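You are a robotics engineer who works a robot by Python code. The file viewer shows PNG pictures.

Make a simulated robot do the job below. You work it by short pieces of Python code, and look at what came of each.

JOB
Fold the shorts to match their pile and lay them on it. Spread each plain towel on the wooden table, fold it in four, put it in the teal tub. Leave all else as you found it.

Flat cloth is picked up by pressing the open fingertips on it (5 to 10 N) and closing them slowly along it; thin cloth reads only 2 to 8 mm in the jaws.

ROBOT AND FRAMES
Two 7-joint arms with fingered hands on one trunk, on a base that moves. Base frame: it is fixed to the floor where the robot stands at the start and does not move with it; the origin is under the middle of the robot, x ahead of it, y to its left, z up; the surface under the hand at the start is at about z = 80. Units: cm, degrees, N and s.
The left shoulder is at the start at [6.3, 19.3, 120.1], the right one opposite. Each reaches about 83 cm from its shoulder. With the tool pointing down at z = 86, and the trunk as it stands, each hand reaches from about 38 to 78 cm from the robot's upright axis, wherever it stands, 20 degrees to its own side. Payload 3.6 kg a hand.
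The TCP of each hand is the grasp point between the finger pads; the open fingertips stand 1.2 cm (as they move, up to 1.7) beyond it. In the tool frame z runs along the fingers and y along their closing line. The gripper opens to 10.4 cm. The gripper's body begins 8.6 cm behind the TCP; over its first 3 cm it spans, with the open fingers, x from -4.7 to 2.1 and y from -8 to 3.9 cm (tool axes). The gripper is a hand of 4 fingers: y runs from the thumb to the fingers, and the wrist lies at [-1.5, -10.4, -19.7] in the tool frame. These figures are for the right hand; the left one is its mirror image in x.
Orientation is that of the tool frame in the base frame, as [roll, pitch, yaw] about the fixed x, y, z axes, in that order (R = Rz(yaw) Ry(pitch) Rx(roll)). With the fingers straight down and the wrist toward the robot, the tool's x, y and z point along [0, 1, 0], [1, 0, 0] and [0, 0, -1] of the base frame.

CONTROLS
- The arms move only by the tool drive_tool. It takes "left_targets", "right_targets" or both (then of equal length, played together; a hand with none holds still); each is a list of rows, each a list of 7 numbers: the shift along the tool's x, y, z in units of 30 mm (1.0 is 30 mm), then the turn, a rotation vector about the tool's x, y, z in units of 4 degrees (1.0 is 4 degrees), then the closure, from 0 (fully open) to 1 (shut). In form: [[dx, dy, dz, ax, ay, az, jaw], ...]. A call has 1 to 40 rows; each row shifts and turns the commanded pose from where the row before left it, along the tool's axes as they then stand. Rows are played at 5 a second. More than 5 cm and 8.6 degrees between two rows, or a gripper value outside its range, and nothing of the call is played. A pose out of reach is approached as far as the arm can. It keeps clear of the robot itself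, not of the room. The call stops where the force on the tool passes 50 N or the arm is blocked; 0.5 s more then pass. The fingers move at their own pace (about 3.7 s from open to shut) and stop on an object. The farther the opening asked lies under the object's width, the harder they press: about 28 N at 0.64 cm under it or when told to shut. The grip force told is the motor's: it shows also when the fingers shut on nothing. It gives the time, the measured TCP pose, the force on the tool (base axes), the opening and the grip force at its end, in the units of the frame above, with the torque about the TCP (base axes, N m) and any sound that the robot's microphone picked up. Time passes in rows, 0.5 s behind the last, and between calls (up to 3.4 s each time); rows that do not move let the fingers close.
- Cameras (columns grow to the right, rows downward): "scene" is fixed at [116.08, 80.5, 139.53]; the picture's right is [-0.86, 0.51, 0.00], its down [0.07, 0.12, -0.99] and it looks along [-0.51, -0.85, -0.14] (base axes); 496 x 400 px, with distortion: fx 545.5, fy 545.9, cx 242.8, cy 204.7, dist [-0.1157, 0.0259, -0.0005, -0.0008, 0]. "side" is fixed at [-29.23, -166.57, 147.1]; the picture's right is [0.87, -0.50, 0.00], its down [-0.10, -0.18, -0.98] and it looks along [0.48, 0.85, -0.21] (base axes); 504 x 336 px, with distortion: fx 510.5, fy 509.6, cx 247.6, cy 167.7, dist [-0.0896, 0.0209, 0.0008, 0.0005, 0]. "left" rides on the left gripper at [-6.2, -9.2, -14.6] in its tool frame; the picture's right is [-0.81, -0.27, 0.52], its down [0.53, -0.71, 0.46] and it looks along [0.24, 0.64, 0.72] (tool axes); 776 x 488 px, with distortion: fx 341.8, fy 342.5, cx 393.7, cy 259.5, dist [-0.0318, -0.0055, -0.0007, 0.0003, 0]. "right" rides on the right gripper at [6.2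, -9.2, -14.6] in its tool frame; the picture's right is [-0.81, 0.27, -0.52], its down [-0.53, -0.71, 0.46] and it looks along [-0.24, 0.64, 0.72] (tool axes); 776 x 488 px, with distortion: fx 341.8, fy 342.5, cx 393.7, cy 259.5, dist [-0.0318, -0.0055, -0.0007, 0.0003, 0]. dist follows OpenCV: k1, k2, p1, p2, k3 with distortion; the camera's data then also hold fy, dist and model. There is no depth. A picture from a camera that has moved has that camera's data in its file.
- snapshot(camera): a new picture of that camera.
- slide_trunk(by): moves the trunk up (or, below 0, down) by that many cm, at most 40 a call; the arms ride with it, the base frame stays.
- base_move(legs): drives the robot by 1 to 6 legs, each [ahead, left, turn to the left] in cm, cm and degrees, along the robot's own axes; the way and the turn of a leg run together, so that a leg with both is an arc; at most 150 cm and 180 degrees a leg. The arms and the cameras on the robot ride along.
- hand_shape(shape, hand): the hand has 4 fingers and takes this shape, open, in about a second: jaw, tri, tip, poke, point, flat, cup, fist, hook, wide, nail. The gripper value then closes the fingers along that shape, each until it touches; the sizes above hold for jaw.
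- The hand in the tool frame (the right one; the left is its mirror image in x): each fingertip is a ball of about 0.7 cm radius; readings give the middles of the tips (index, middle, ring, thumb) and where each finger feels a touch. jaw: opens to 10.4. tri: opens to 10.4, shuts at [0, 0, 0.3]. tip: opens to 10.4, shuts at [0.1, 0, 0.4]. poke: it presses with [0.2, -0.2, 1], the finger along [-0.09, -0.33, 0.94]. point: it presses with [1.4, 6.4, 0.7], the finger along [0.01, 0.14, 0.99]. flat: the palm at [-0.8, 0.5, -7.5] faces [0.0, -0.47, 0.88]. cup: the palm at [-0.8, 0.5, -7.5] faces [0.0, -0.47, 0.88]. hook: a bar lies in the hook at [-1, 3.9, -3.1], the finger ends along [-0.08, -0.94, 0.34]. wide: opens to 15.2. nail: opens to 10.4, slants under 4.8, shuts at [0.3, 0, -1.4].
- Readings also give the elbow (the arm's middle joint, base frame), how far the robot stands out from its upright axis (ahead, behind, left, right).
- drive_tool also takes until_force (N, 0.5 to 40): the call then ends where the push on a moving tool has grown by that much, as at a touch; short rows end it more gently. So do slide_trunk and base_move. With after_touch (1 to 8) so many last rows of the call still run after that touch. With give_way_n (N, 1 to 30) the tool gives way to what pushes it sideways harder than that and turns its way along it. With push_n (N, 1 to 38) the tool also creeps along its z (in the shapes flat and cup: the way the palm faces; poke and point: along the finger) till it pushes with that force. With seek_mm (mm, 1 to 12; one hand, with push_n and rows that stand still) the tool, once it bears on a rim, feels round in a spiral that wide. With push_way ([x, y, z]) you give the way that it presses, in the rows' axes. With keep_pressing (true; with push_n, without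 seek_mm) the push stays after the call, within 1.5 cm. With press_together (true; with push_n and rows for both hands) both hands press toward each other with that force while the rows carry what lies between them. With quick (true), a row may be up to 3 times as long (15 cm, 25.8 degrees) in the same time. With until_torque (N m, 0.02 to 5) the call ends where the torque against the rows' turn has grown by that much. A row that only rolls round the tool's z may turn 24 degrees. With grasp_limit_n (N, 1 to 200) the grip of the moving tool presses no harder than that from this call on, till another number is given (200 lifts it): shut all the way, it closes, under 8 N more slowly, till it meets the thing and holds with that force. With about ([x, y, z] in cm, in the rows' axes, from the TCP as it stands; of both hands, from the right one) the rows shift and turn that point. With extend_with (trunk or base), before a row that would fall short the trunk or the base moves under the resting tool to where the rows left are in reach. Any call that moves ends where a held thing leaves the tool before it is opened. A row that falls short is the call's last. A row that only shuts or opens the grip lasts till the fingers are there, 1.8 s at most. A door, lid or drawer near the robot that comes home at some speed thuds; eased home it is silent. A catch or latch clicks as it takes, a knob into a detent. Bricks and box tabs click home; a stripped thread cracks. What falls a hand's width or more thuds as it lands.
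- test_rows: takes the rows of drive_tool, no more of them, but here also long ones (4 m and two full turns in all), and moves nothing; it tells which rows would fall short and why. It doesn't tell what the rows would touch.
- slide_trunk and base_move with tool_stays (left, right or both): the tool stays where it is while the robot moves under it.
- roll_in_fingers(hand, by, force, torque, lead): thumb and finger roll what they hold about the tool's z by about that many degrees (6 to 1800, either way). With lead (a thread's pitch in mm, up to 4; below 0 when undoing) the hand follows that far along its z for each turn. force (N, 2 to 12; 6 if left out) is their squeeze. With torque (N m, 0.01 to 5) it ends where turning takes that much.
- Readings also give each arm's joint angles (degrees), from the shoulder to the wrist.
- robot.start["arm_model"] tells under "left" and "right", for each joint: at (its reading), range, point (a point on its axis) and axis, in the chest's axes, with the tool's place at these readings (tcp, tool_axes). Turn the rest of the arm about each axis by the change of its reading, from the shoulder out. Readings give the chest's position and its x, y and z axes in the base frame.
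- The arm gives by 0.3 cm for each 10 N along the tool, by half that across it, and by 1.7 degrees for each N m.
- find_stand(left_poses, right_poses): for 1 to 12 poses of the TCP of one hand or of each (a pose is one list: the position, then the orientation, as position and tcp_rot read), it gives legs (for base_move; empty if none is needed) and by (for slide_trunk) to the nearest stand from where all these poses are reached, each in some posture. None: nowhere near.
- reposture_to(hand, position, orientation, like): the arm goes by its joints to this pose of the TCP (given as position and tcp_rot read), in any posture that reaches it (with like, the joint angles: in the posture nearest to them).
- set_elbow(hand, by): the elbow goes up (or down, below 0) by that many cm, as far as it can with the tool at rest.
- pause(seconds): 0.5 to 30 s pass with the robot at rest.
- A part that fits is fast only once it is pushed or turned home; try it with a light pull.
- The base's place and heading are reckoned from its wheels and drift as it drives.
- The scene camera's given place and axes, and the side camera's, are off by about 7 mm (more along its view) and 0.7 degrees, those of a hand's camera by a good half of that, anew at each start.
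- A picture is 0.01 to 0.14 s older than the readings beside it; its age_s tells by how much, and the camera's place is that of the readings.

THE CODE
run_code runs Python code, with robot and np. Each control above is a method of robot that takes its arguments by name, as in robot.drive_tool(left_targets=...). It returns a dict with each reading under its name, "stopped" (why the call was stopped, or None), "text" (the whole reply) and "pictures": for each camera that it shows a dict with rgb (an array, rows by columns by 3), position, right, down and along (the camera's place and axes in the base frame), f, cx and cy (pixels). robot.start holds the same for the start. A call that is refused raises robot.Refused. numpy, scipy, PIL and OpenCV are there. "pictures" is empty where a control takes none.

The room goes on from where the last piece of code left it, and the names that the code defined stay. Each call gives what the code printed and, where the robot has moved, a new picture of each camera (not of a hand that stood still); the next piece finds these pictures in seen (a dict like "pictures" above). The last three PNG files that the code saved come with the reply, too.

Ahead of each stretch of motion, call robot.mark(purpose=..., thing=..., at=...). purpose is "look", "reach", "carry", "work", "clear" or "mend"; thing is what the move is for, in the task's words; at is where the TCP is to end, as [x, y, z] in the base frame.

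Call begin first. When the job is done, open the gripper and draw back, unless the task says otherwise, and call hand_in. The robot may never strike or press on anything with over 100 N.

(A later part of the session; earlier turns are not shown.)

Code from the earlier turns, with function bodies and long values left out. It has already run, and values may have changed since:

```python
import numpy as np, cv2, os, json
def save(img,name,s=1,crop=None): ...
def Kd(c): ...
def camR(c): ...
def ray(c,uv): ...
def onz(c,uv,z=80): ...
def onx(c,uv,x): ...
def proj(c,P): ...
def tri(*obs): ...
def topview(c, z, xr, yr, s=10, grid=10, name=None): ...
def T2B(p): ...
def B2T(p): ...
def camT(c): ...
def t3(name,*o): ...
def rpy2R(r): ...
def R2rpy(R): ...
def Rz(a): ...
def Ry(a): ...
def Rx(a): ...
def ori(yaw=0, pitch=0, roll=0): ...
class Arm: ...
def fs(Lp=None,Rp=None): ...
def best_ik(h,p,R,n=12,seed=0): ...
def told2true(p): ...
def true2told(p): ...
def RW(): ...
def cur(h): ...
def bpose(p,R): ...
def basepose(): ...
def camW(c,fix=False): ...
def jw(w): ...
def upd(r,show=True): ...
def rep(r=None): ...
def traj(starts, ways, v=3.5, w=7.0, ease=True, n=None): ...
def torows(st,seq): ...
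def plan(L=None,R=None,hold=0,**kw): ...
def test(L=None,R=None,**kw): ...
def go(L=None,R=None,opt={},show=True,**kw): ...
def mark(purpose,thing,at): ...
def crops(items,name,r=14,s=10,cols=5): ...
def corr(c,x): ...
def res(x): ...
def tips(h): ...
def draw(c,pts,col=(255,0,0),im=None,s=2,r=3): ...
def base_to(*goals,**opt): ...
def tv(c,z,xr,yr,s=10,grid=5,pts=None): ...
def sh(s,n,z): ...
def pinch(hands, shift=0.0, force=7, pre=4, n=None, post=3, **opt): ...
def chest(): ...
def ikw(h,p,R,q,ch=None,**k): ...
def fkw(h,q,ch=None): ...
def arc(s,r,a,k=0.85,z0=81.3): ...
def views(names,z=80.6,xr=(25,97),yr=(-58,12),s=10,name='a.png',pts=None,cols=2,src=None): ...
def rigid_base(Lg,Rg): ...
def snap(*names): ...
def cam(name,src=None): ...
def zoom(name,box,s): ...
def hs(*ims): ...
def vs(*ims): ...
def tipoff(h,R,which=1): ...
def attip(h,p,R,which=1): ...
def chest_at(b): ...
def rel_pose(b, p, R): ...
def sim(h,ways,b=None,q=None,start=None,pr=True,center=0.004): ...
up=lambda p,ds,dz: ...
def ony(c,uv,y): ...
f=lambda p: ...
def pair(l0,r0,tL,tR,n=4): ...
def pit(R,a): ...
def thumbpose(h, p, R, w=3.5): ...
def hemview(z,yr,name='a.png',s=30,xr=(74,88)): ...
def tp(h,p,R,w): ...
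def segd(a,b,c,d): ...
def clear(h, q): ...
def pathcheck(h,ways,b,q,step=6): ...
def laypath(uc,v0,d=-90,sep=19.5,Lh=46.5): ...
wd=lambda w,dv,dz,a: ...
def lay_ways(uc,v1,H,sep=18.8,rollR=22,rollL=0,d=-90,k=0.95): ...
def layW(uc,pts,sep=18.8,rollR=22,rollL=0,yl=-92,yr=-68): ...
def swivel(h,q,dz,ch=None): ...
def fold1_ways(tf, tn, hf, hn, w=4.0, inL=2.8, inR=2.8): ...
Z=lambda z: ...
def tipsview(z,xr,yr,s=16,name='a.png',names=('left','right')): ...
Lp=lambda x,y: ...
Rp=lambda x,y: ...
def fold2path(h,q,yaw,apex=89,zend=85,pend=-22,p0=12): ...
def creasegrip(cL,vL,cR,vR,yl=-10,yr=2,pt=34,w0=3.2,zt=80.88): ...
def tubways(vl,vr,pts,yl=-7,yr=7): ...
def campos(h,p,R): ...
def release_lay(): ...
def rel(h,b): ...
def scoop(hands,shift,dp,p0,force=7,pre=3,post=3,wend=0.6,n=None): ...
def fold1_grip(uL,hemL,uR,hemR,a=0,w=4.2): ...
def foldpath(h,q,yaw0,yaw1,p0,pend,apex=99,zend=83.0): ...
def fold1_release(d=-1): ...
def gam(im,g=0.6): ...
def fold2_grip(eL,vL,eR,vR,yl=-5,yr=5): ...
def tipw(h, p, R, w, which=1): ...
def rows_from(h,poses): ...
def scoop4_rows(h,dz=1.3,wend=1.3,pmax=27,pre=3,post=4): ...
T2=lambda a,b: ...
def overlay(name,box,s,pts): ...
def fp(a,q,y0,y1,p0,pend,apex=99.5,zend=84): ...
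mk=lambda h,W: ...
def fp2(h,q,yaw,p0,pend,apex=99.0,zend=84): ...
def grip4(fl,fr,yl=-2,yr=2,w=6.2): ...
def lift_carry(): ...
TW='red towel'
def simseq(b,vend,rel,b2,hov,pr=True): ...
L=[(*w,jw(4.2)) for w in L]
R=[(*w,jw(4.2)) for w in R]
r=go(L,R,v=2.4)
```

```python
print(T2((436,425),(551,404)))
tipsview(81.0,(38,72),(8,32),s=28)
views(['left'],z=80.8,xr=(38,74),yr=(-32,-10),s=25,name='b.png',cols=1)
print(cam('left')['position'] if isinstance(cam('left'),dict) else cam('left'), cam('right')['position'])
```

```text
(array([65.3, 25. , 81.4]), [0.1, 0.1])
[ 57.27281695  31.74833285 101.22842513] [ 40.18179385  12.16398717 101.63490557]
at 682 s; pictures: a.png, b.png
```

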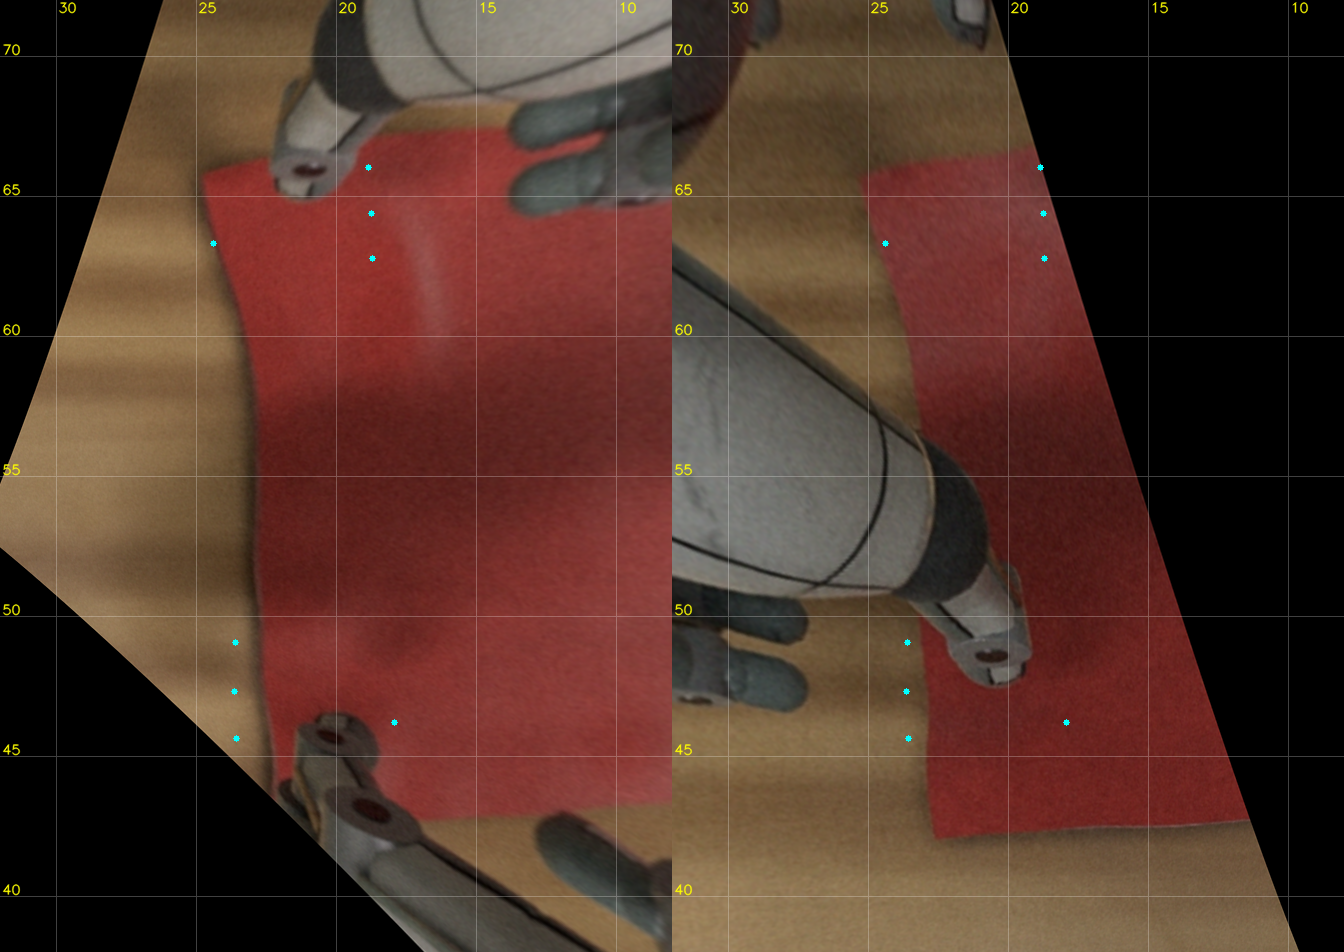

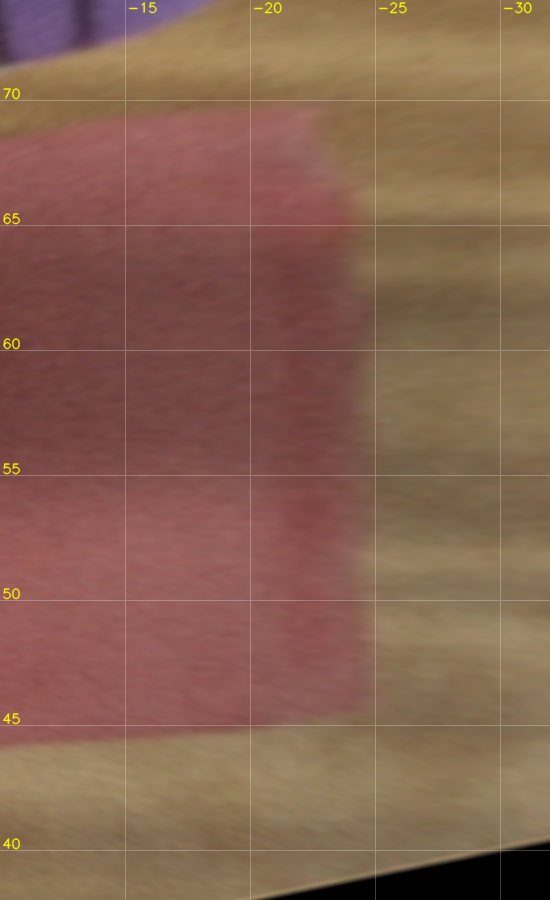

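```python
w=4.2
RL=ori(-90,4); RR=ori(90,-0.5)
pl=np.array([62.4,24.2-2.0,0]); pr=np.array([46.0,23.2-2.05,0])
mark('reach',TW,pl+[0,0,81.3])
r=go([(pl+[0,0,83.5],RL,jw(w)),(pl+[0,0,81.6],RL,jw(w))],[(pr+[0,0,83.5],RR,jw(w)),(pr+[0,0,81.6],RR,jw(w))],v=2.2)
print(tips('left').round(1),tips('right').round(1))
if not r['stopped']:
    r=scoop(['left','right'],dict(left=1.7,right=-1.7),dict(left=5,right=-1),dict(left=4,right=-0.5),force=8)
    print(r['stopped']); print(tips('left').round(1),tips('right').round(1))
```

```text
5 rows
left [62.4 22.2 81.6] z [ 0.   -0.06 -1.  ] y [ 0.   -1.    0.06] F [0.1 0.1 0.1] w 4.1 g 0.1 q [106, 48, -117, 56, -28, 63, 71]
right [45.9 21.2 81.6] z [-0.   -0.01 -1.  ] y [-0.    1.   -0.01] F [ 0.2 -0.2  0.3] w 4.17 g 0.0 q [85, -12, -91, 72, 64, -49, -6]
t 683.5 base [10.5 -7.5  0.2] chest [11.51, -13.87, 121.07] [0.8479, -0.3171, -0.4248] out [58.0, 26.0, 51.0, 26.0]
[[61.9 19.4 81.3]
 [63.5 19.4 81.4]
 [65.1 19.5 81.6]
 [62.4 25.  81.1]] [[45.3 23.9 81.2]
 [47.  24.  81.2]
 [48.8 24.  81.6]
 [45.9 18.3 81.4]]
left [62.4 20.4 81.2] z [ 0.   -0.15 -0.99] y [ 0.   -0.99  0.15] F [0.6 1.2 7.8] w 0.7 g 27.3 q [102, 46, -114, 53, -24, 66, 68]
right [45.7 19.6 81.2] z [-0.01 -0.02 -1.  ] y [-0.    1.   -0.02] F [-2.8  0.8  9.2] w 0.53 g 27.8 q [85, -9, -92, 75, 64, -50, -6]
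t 687.2 base [10.5 -7.5  0.2] chest [11.38, -13.87, 121.07] [0.8484, -0.3171, -0.4239] out [58.0, 26.0, 50.0, 26.0]
  > right_touch: [[0.43, 1.03, 1.18], -, -, -]
None
[[62.  19.5 81. ]
 [63.5 19.4 81.1]
 [65.2 19.8 81.2]
 [62.2 20.2 81.3]] [[44.8 20.5 80.8]
 [46.9 20.6 80.8]
 [48.5 20.1 81.2]
 [45.7 19.2 81.2]]
at 687 s; pictures: scene, right, left, side
```

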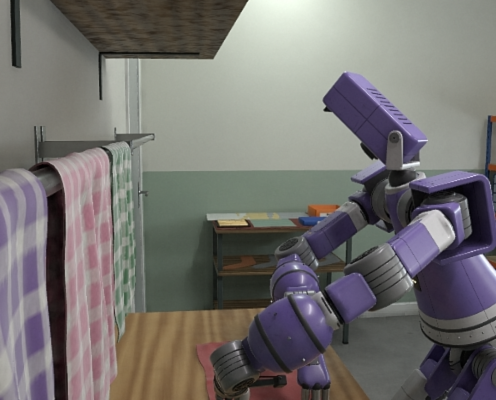

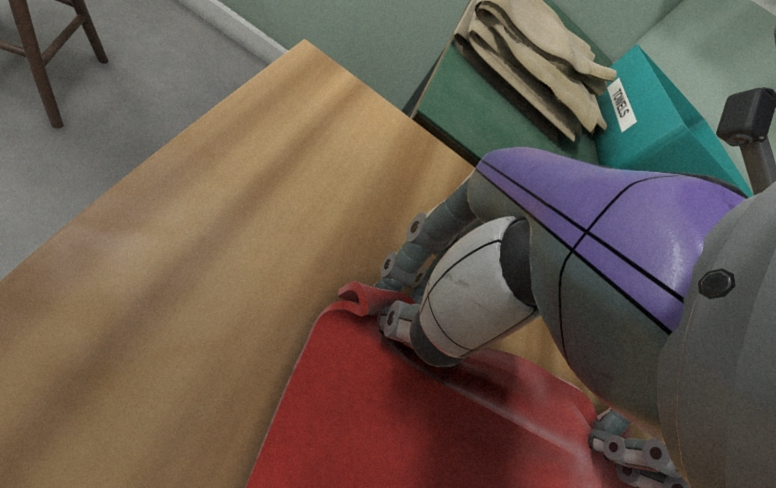

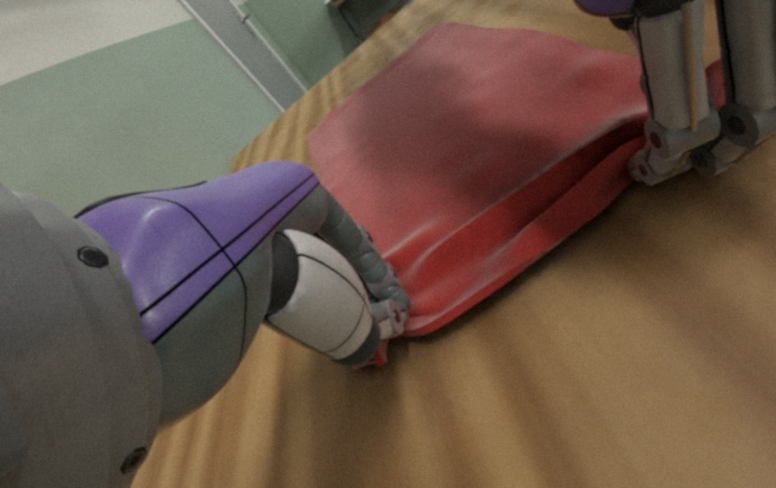

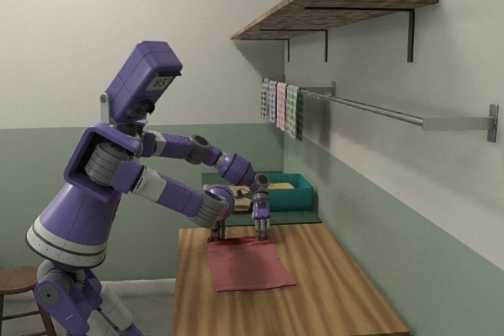

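```python
pL,_=cur('left'); pR,_=cur('right')
L=[(pL+[0,-0.4,2.5],ori(-90,8)),(pL+[0.1,-2.8,6.8],ori(-90,6))]
R=[(pR+[0,-0.4,2.5],ori(90,-1)),(pR+[0.2,-2.4,6.8],ori(90,1))]
mark('work',TW,(63.5,-19,83.6))
r=go(L,R,v=1.8); print(r['stopped'])
snap('left','right')
save(np.hstack([gam(zoom('left',(300,150,776,488),1.7),0.7),gam(zoom('right',(200,150,676,488),1.7),0.7)]),'a.png')
```

```text
6 rows
STOPPED stopped in row 4 (left hand): the held thing left the tool; the commanded pose is now the measured one
left [62.5 19.4 84.8] z [-0.   -0.13 -0.99] y [-0.   -0.99  0.13] F [ 0.3  0.3 -0.1] w 0.0 g 3.8 q [109, 49, -116, 62, -28, 63, 75]
right [45.9 18.5 84.8] z [ 0.   -0.01 -1.  ] y [-0.    1.   -0.01] F [ 0.1  0.  -0.1] w 0.09 g 27.9 q [88, -6, -89, 82, 63, -54, -2]
t 688.5 base [10.5 -7.5  0.2] chest [11.52, -13.86, 121.06] [0.8479, -0.3171, -0.425] out [58.0, 26.0, 50.0, 26.0]
stopped in row 4 (left hand): the held thing left the tool; the commanded pose is now the measured one
at 689 s; pictures: scene, right, left, side, a.png
```

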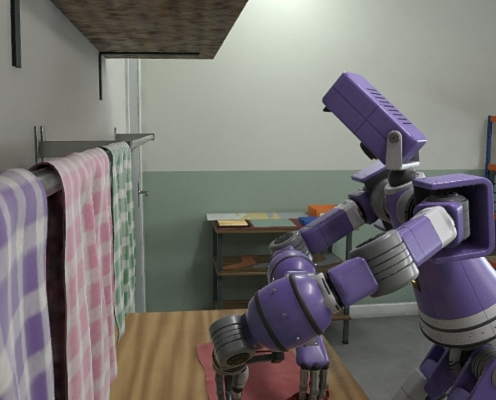

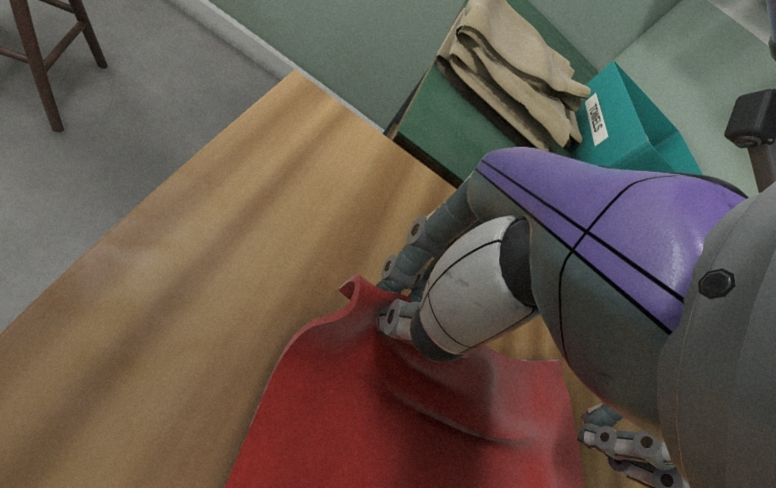

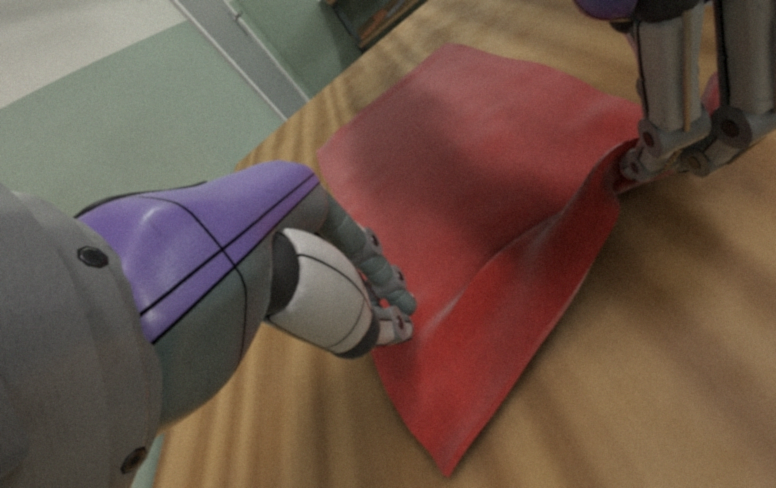

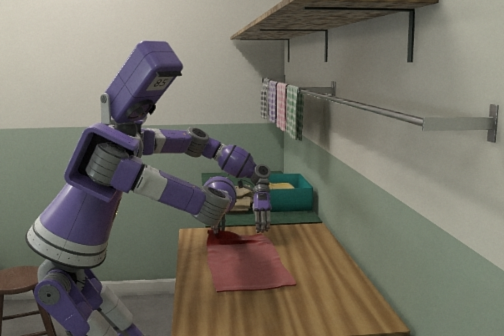

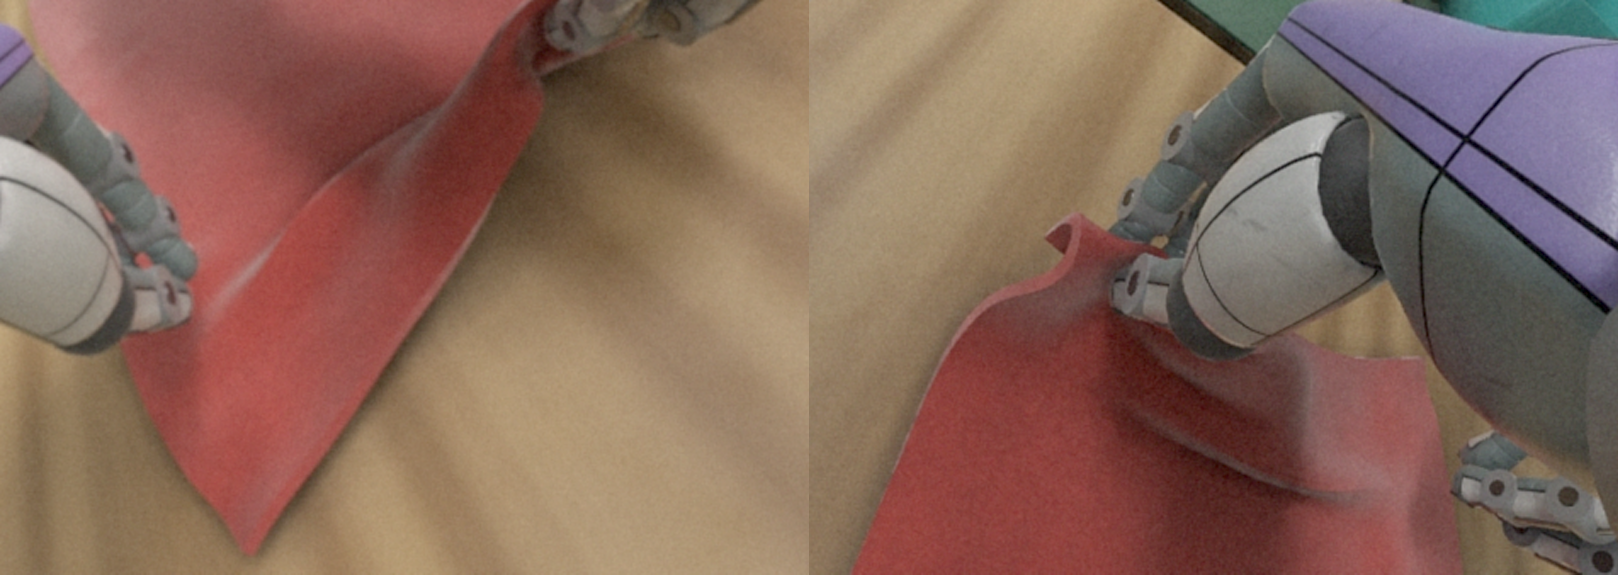

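```python
print(T2((448,476),(561,360)))
print(tips('left').round(1),tips('right').round(1))
tipsview(81.2,(38,72),(8,32),s=28)
```

```text
(array([63.6, 25.9, 81.5]), [0.1, 0.1])
[[61.9 18.6 84.4]
 [63.6 18.9 84.5]
 [65.3 19.1 84.9]
 [62.5 19.7 84.5]] [[45.2 19.5 84.3]
 [47.  19.4 84.4]
 [48.6 18.7 84.7]
 [45.9 18.2 84.6]]
at 689 s; pictures: a.png
```

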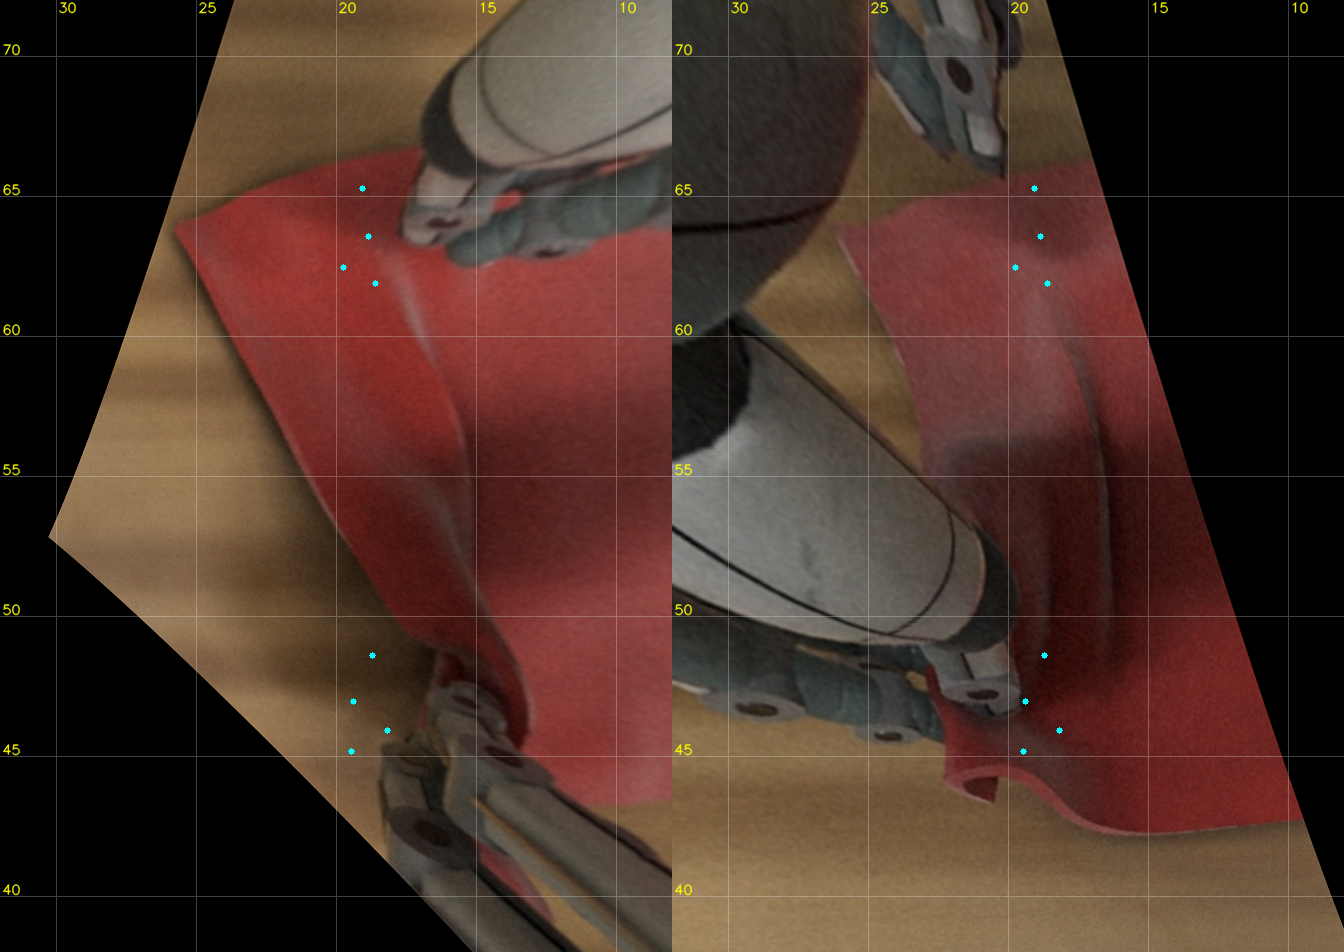

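```python
w=4.6; a=25
RL=ori(-90+a,6); e=Rz(a)@np.array([0,1.,0])
H=np.array([60.2,24.1,0]); pl=H+e*1.2-e*(w/2+0.8)
mark('mend',TW,pl+[0,0,81.3])
L=[(pl+[0,0,84.6],RL,jw(w))]
r=test(L,None,n=8,ease=False)
r=go(L,None,n=8,ease=False,show=False)
r=go([(pl+[0,0,81.7],RL,jw(w))],None,v=1.5)
print(tips('left').round(1))
snap('left','right')
save(np.hstack([gam(zoom('left',(300,150,776,488),1.7),0.7),gam(zoom('right',(300,150,776,488),1.7),0.7)]),'a.png')
```

```text
8 rows: every row is in reach
left fingertips at the last pose, as now bent (base frame): [[64.7, -3.3, 84.1], [66.4, -2.9, 84.2], [68.0, -2.6, 84.6], [65.2, -2.1, 84.2]]
4 rows
left [61.  22.3 81.7] z [ 0.04 -0.09 -0.99] y [ 0.42 -0.9   0.1 ] F [0.3 0.2 0.2] w 4.62 g 0.0 q [107, 61, -118, 78, -30, 38, 90]
right [45.9 18.5 84.8] z [ 0.   -0.01 -1.  ] y [-0.    1.   -0.01] F [0.  0.2 0.1] w 0.03 g 27.8 q [88, -6, -89, 82, 63, -54, -2]
t 691.8 base [10.5 -7.5  0.2] chest [11.51, -13.87, 121.07] [0.8479, -0.3171, -0.4248] out [57.0, 26.0, 54.0, 26.0]
[[61.7 19.3 81.5]
 [63.2 20.  81.6]
 [64.8 20.8 82.1]
 [59.6 25.1 81.2]]
at 692 s; pictures: scene, left, side, a.png
```

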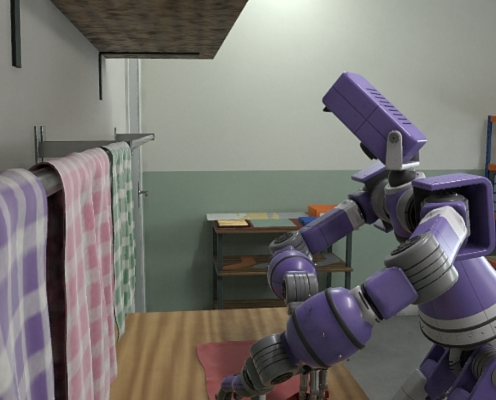

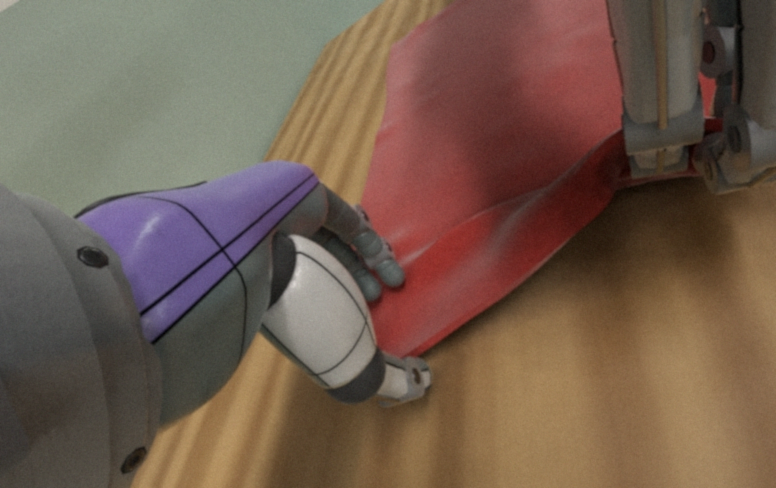

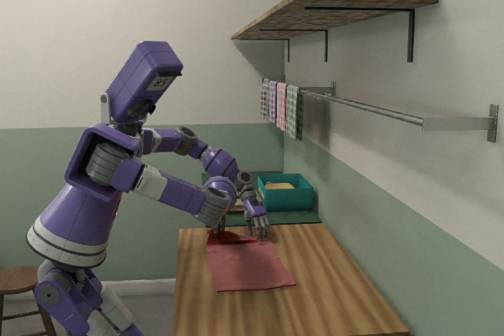

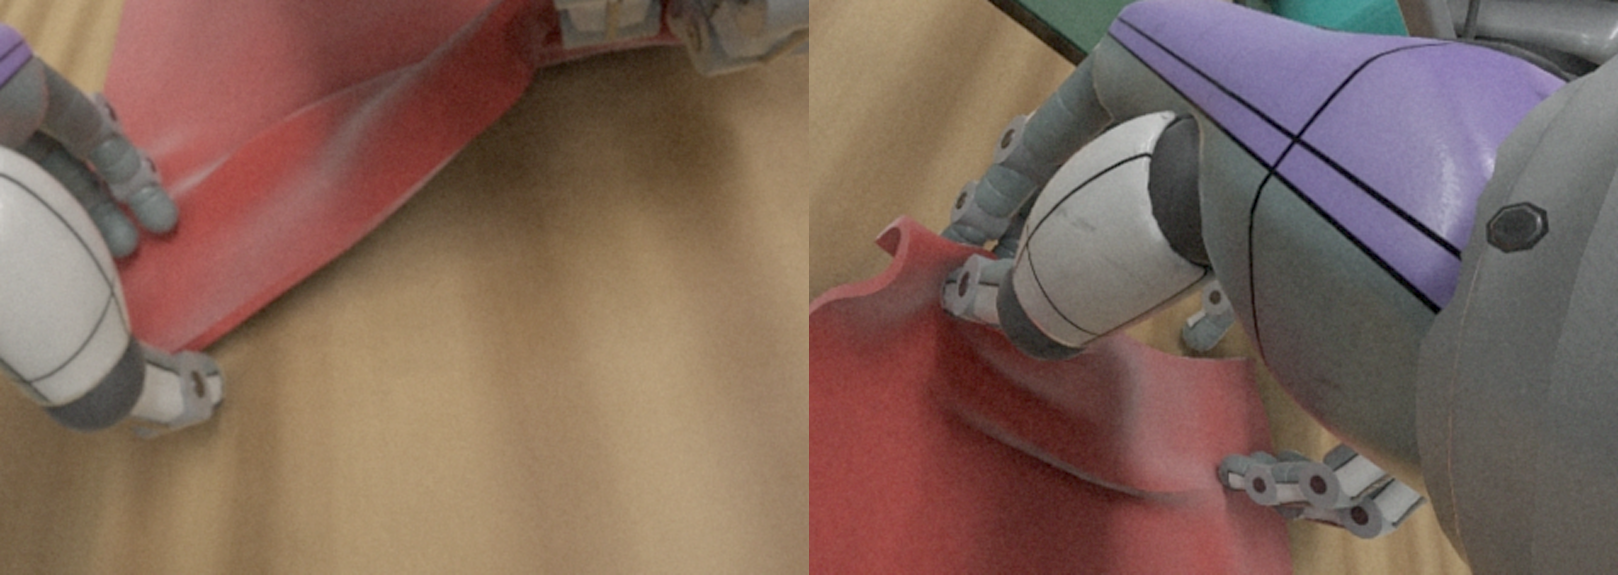

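```python
r=scoop(['left'],1.8,8,6,force=8); print(r['stopped']); print(tips('left').round(1))
snap('left','right')
save(np.hstack([gam(zoom('left',(300,150,776,488),1.7),0.7),gam(zoom('right',(300,150,776,488),1.7),0.7)]),'a.png')
```

```text
left [61.8 20.4 81. ] z [ 0.11 -0.23 -0.97] y [ 0.41 -0.88  0.25] F [-2.3  0.2  8.9] w 0.78 g 28.2 q [98, 60, -109, 74, -19, 40, 78]
right [45.9 18.5 84.8] z [ 0.   -0.01 -1.  ] y [-0.    1.   -0.01] F [ 1.5  0.2 -0.2] w 0.03 g 28.2 q [88, -6, -89, 82, 64, -54, -2]
t 695.7 base [10.5 -7.5  0.2] chest [11.44, -13.88, 121.07] [0.8482, -0.3171, -0.4243] out [57.0, 26.0, 54.0, 26.0]
None
[[62.1 19.4 81. ]
 [63.1 20.  80.9]
 [64.6 21.  81.1]
 [61.5 20.5 81. ]]
at 696 s; pictures: scene, left, side, a.png
```

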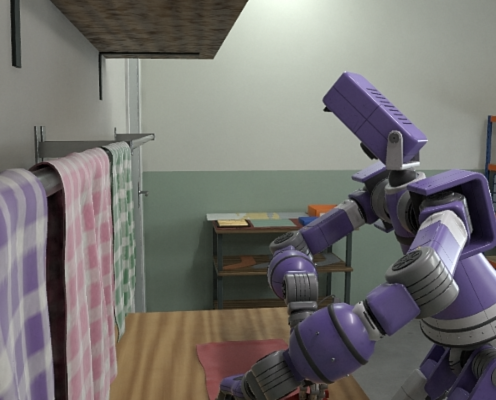

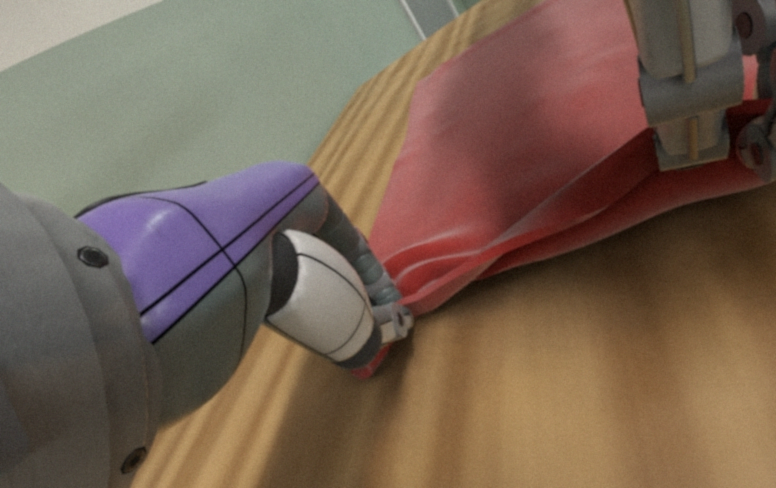

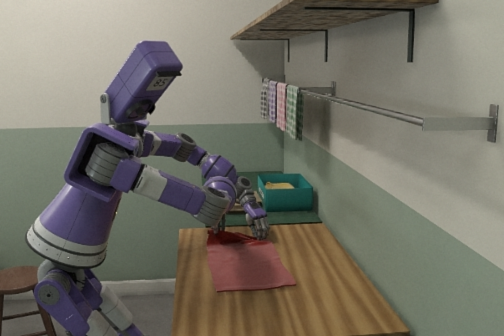

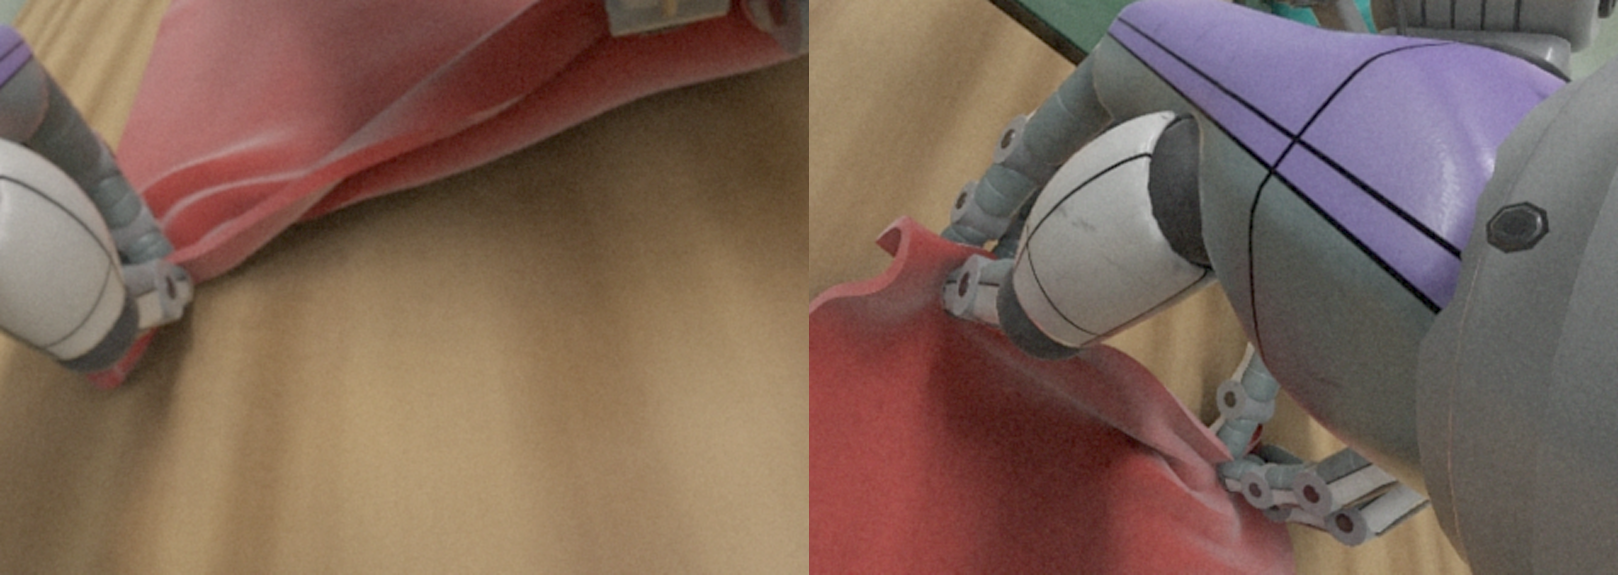

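```python
pL,_=cur('left'); pR,_=cur('right')
L=[(pL+[0,-0.3,2.0],ori(-68,13)),(pL+[0.2,-1.6,5.0],ori(-78,10))]
R=[(pR+[0,0,0.2],ori(90,-0.5)),(pR+[0,-0.3,1.2],ori(90,0))]
mark('work',TW,(63.5,-19,83.6))
r=go(L,R,v=1.3); print(r['stopped'])
snap('left','right')
save(np.hstack([gam(zoom('left',(300,150,776,488),1.7),0.7),gam(zoom('right',(300,150,776,488),1.7),0.7)]),'a.png')
```

```text
6 rows
left [62.  19.  85.6] z [ 0.03 -0.16 -0.99] y [ 0.2  -0.97  0.16] F [0.2 0.2 0.1] w 0.19 g 27.5 q [109, 57, -114, 73, -30, 52, 86]
right [46.  18.2 86. ] z [ 0.   -0.01 -1.  ] y [-0.    1.   -0.01] F [0.2 0.1 0. ] w 0.03 g 28.0 q [88, -5, -88, 85, 64, -55, -1]
t 697.4 base [10.5 -7.5  0.2] chest [11.51, -13.86, 121.07] [0.8479, -0.3171, -0.4249] out [56.0, 26.0, 52.0, 26.0]
None
at 697 s; pictures: scene, right, left, side, a.png
```

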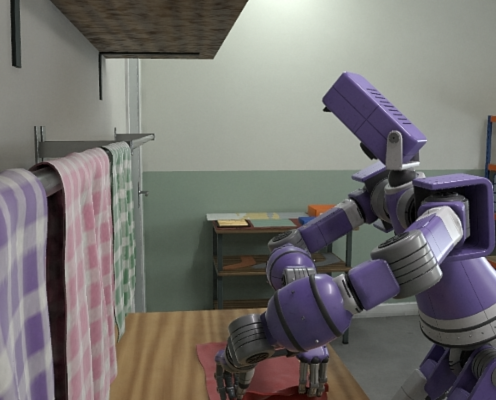

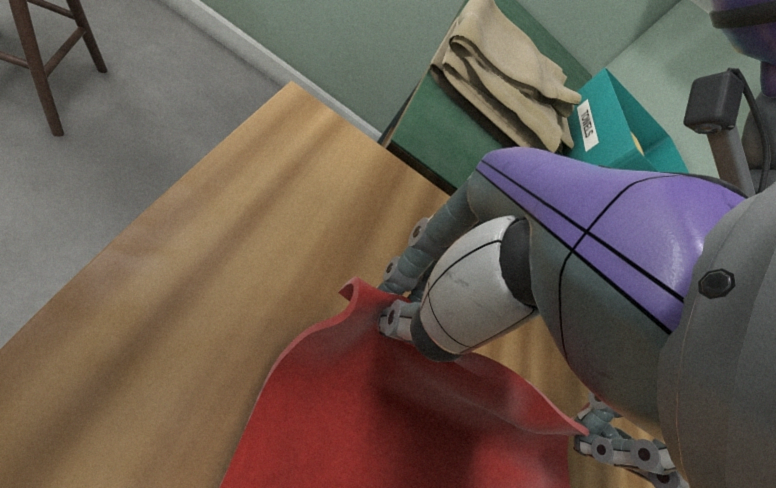

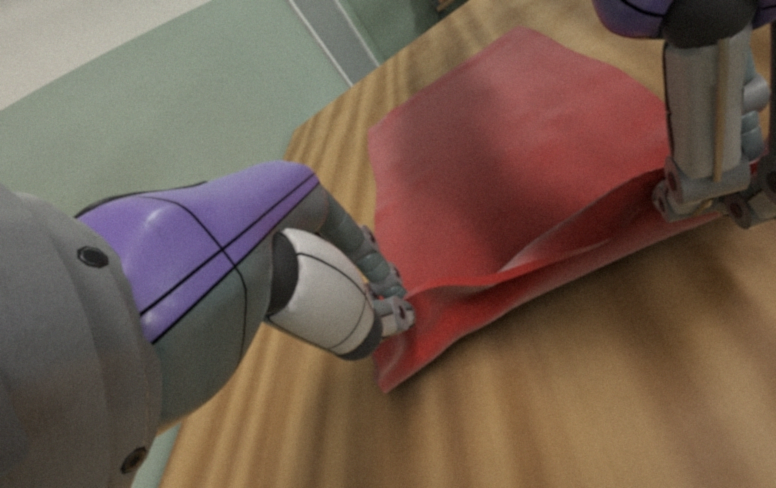

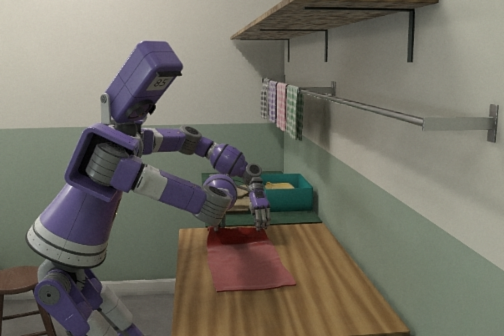

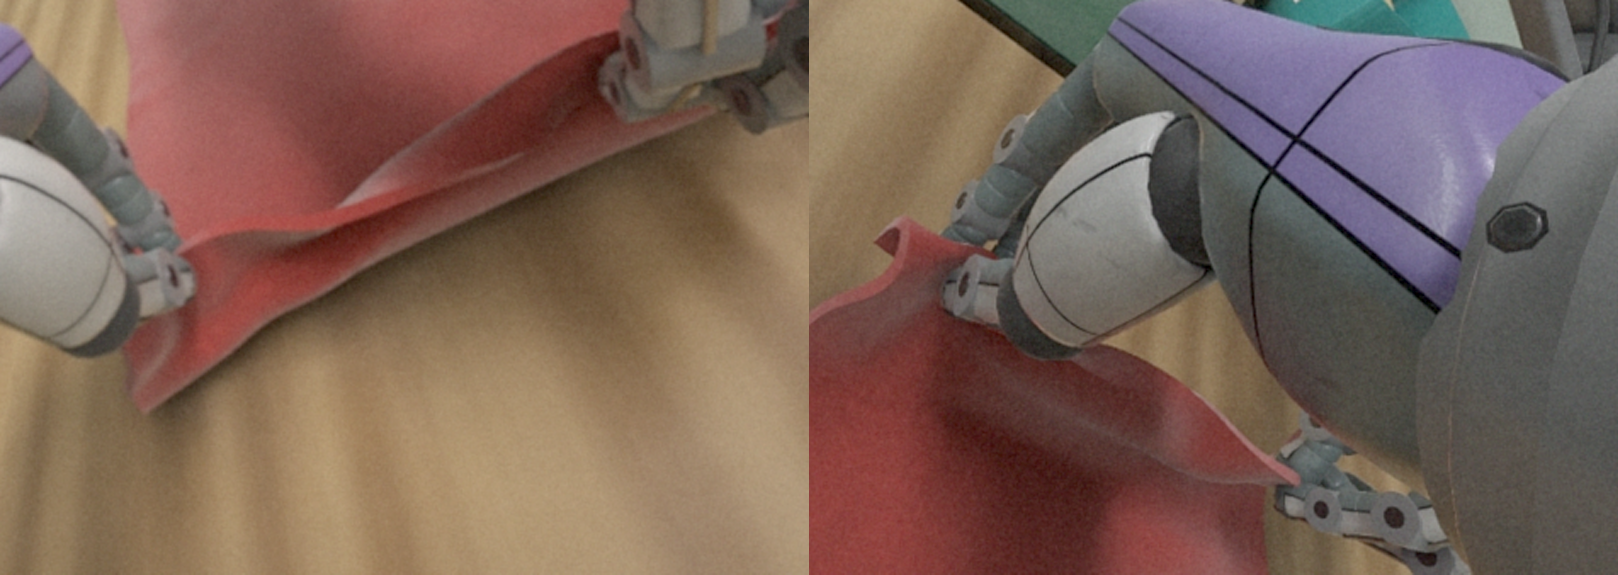

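```python
snap()
views(['side','scene','left'],z=80.7,xr=(38,74),yr=(-32,-8),s=20,cols=3)
for px in [(519,28),(369,130)]: print(onz(cam('left'),px,80.9).round(1))
L=fp2('left',(65.1,-22.0),-89,8,-18,zend=83.3); R=fp2('right',(48.5,-19.3),91,1,18,zend=83.6)
r=test(L,R,v=2.0); sim('left',L); sim('right',R)
```

```text
[ 45.9 -22.   80.9]
[ 69.6 -20.6  80.9]
28 rows: every row is in reach
left fingertips at the last pose, as now bent (base frame): [[52.6, -46.0, 82.6], [54.3, -45.9, 83.4], [55.9, -46.6, 83.2], [52.9, -45.3, 83.3]]
right fingertips at the last pose, as now bent (base frame): [[38.3, -35.7, 83.2], [39.9, -36.3, 83.3], [41.2, -37.6, 83.5], [38.6, -37.2, 83.2]]
  left [63.  2. 98.] q [130, 38, -117, 85, -44, 52, 118] err 0.0 elbow [ 42.  29. 126.]
  left [64. -4. 99.] q [132, 27, -118, 82, -46, 51, 127] err 0.0 elbow [ 45.  24. 127.]
  left [ 65. -17.  88.] q [117, -6, -122, 52, -51, 52, 135] err 0.0 elbow [ 47.   6. 120.]
  left [ 65. -22.  83.] q [104, -22, -118, 20, -55, 60, 125] err 0.1 elbow [ 44.  -2. 113.]
  right [47.  3. 98.] q [95, 27, -76, 117, 79, -59, -5] err 0.0 elbow [ 44. -38. 111.]
  right [47. -3. 99.] q [93, 38, -72, 122, 87, -57, -13] err 0.0 elbow [ 41. -44. 111.]
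  right [ 48. -15.  88.] q [71, 60, -68, 115, 108, -46, -59] err 0.0 elbow [ 31. -52. 108.]
  right [ 48. -19.  84.] q [64, 61, -66, 107, 116, -47, -76] err 0.0 elbow [ 29. -53. 108.]
at 697 s; pictures: scene, side, a.png
```

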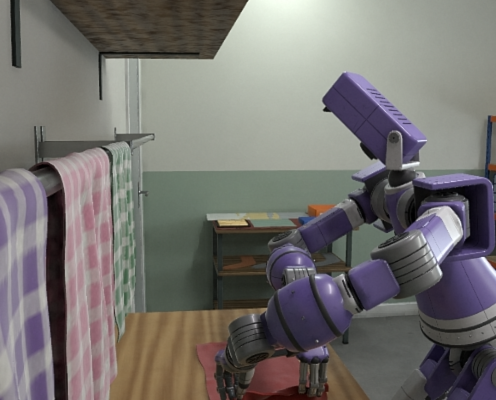

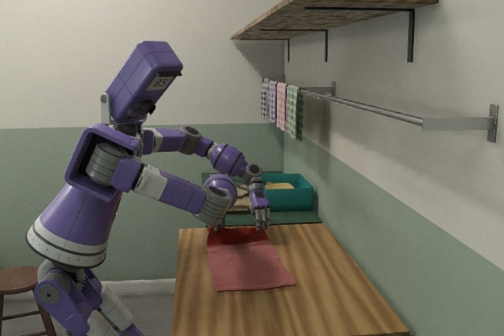

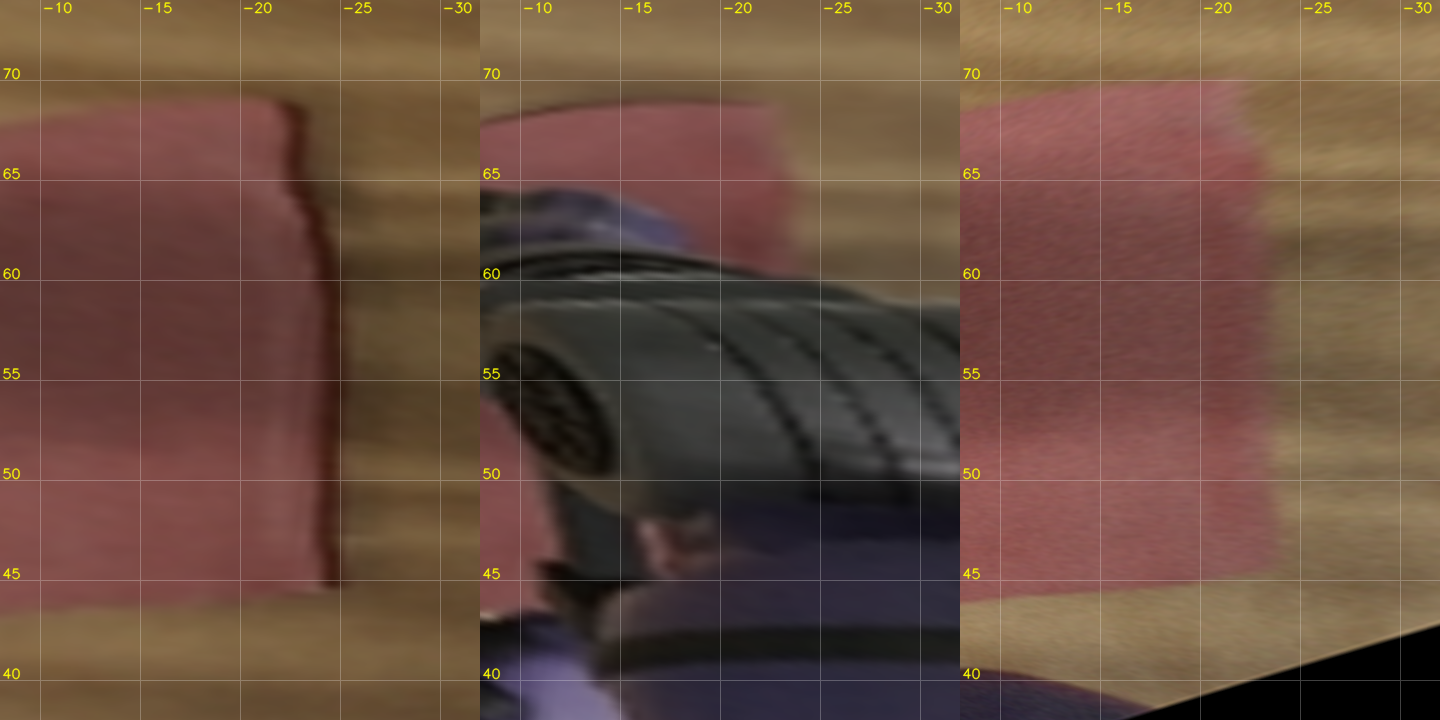

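```python
L=fp2('left',(65.1,-21.0),-89,8,-14,zend=83.3); R=fp2('right',(48.6,-18.6),91,1,18,zend=83.6)
r=test(L,R,v=2.1)
if 'every row' in r['text']:
    mark('work',TW,L[-1][0])
    r=go(L,R,v=2.1); print(r['stopped'])
    snap(); views(['side','scene','left','right'],z=81.2,xr=(38,74),yr=(-32,8),s=16,pts=np.vstack([tips('left'),tips('right')]))
```

```text
26 rows: every row is in reach
left fingertips at the last pose, as now bent (base frame): [[53.0, -45.1, 82.7], [54.7, -45.0, 83.4], [56.3, -45.7, 83.3], [53.3, -44.4, 83.3]]
right fingertips at the last pose, as now bent (base frame): [[38.6, -35.1, 83.2], [40.2, -35.7, 83.3], [41.5, -37.0, 83.5], [38.9, -36.6, 83.2]]
26 rows
left [ 65.2 -21.   83.3] z [ 0.    0.24 -0.97] y [ 0.02 -0.97 -0.24] F [0.2 0.2 0.2] w 0.17 g 27.9 q [105, -12, -111, 35, -62, 54, 130]
right [ 48.5 -18.6  83.4] z [-0.01  0.31 -0.95] y [-0.01  0.95  0.31] F [ 0.1 -0.1  0.2] w 0.0 g 27.7 q [63, 60, -65, 107, 115, -47, -75]
t 703.2 base [10.5 -7.5  0.2] chest [11.51, -13.86, 121.09] [0.8481, -0.3171, -0.4245] out [61.0, 26.0, 26.0, 52.0]
None
at 703 s; pictures: scene, right, left, side, a.png
```

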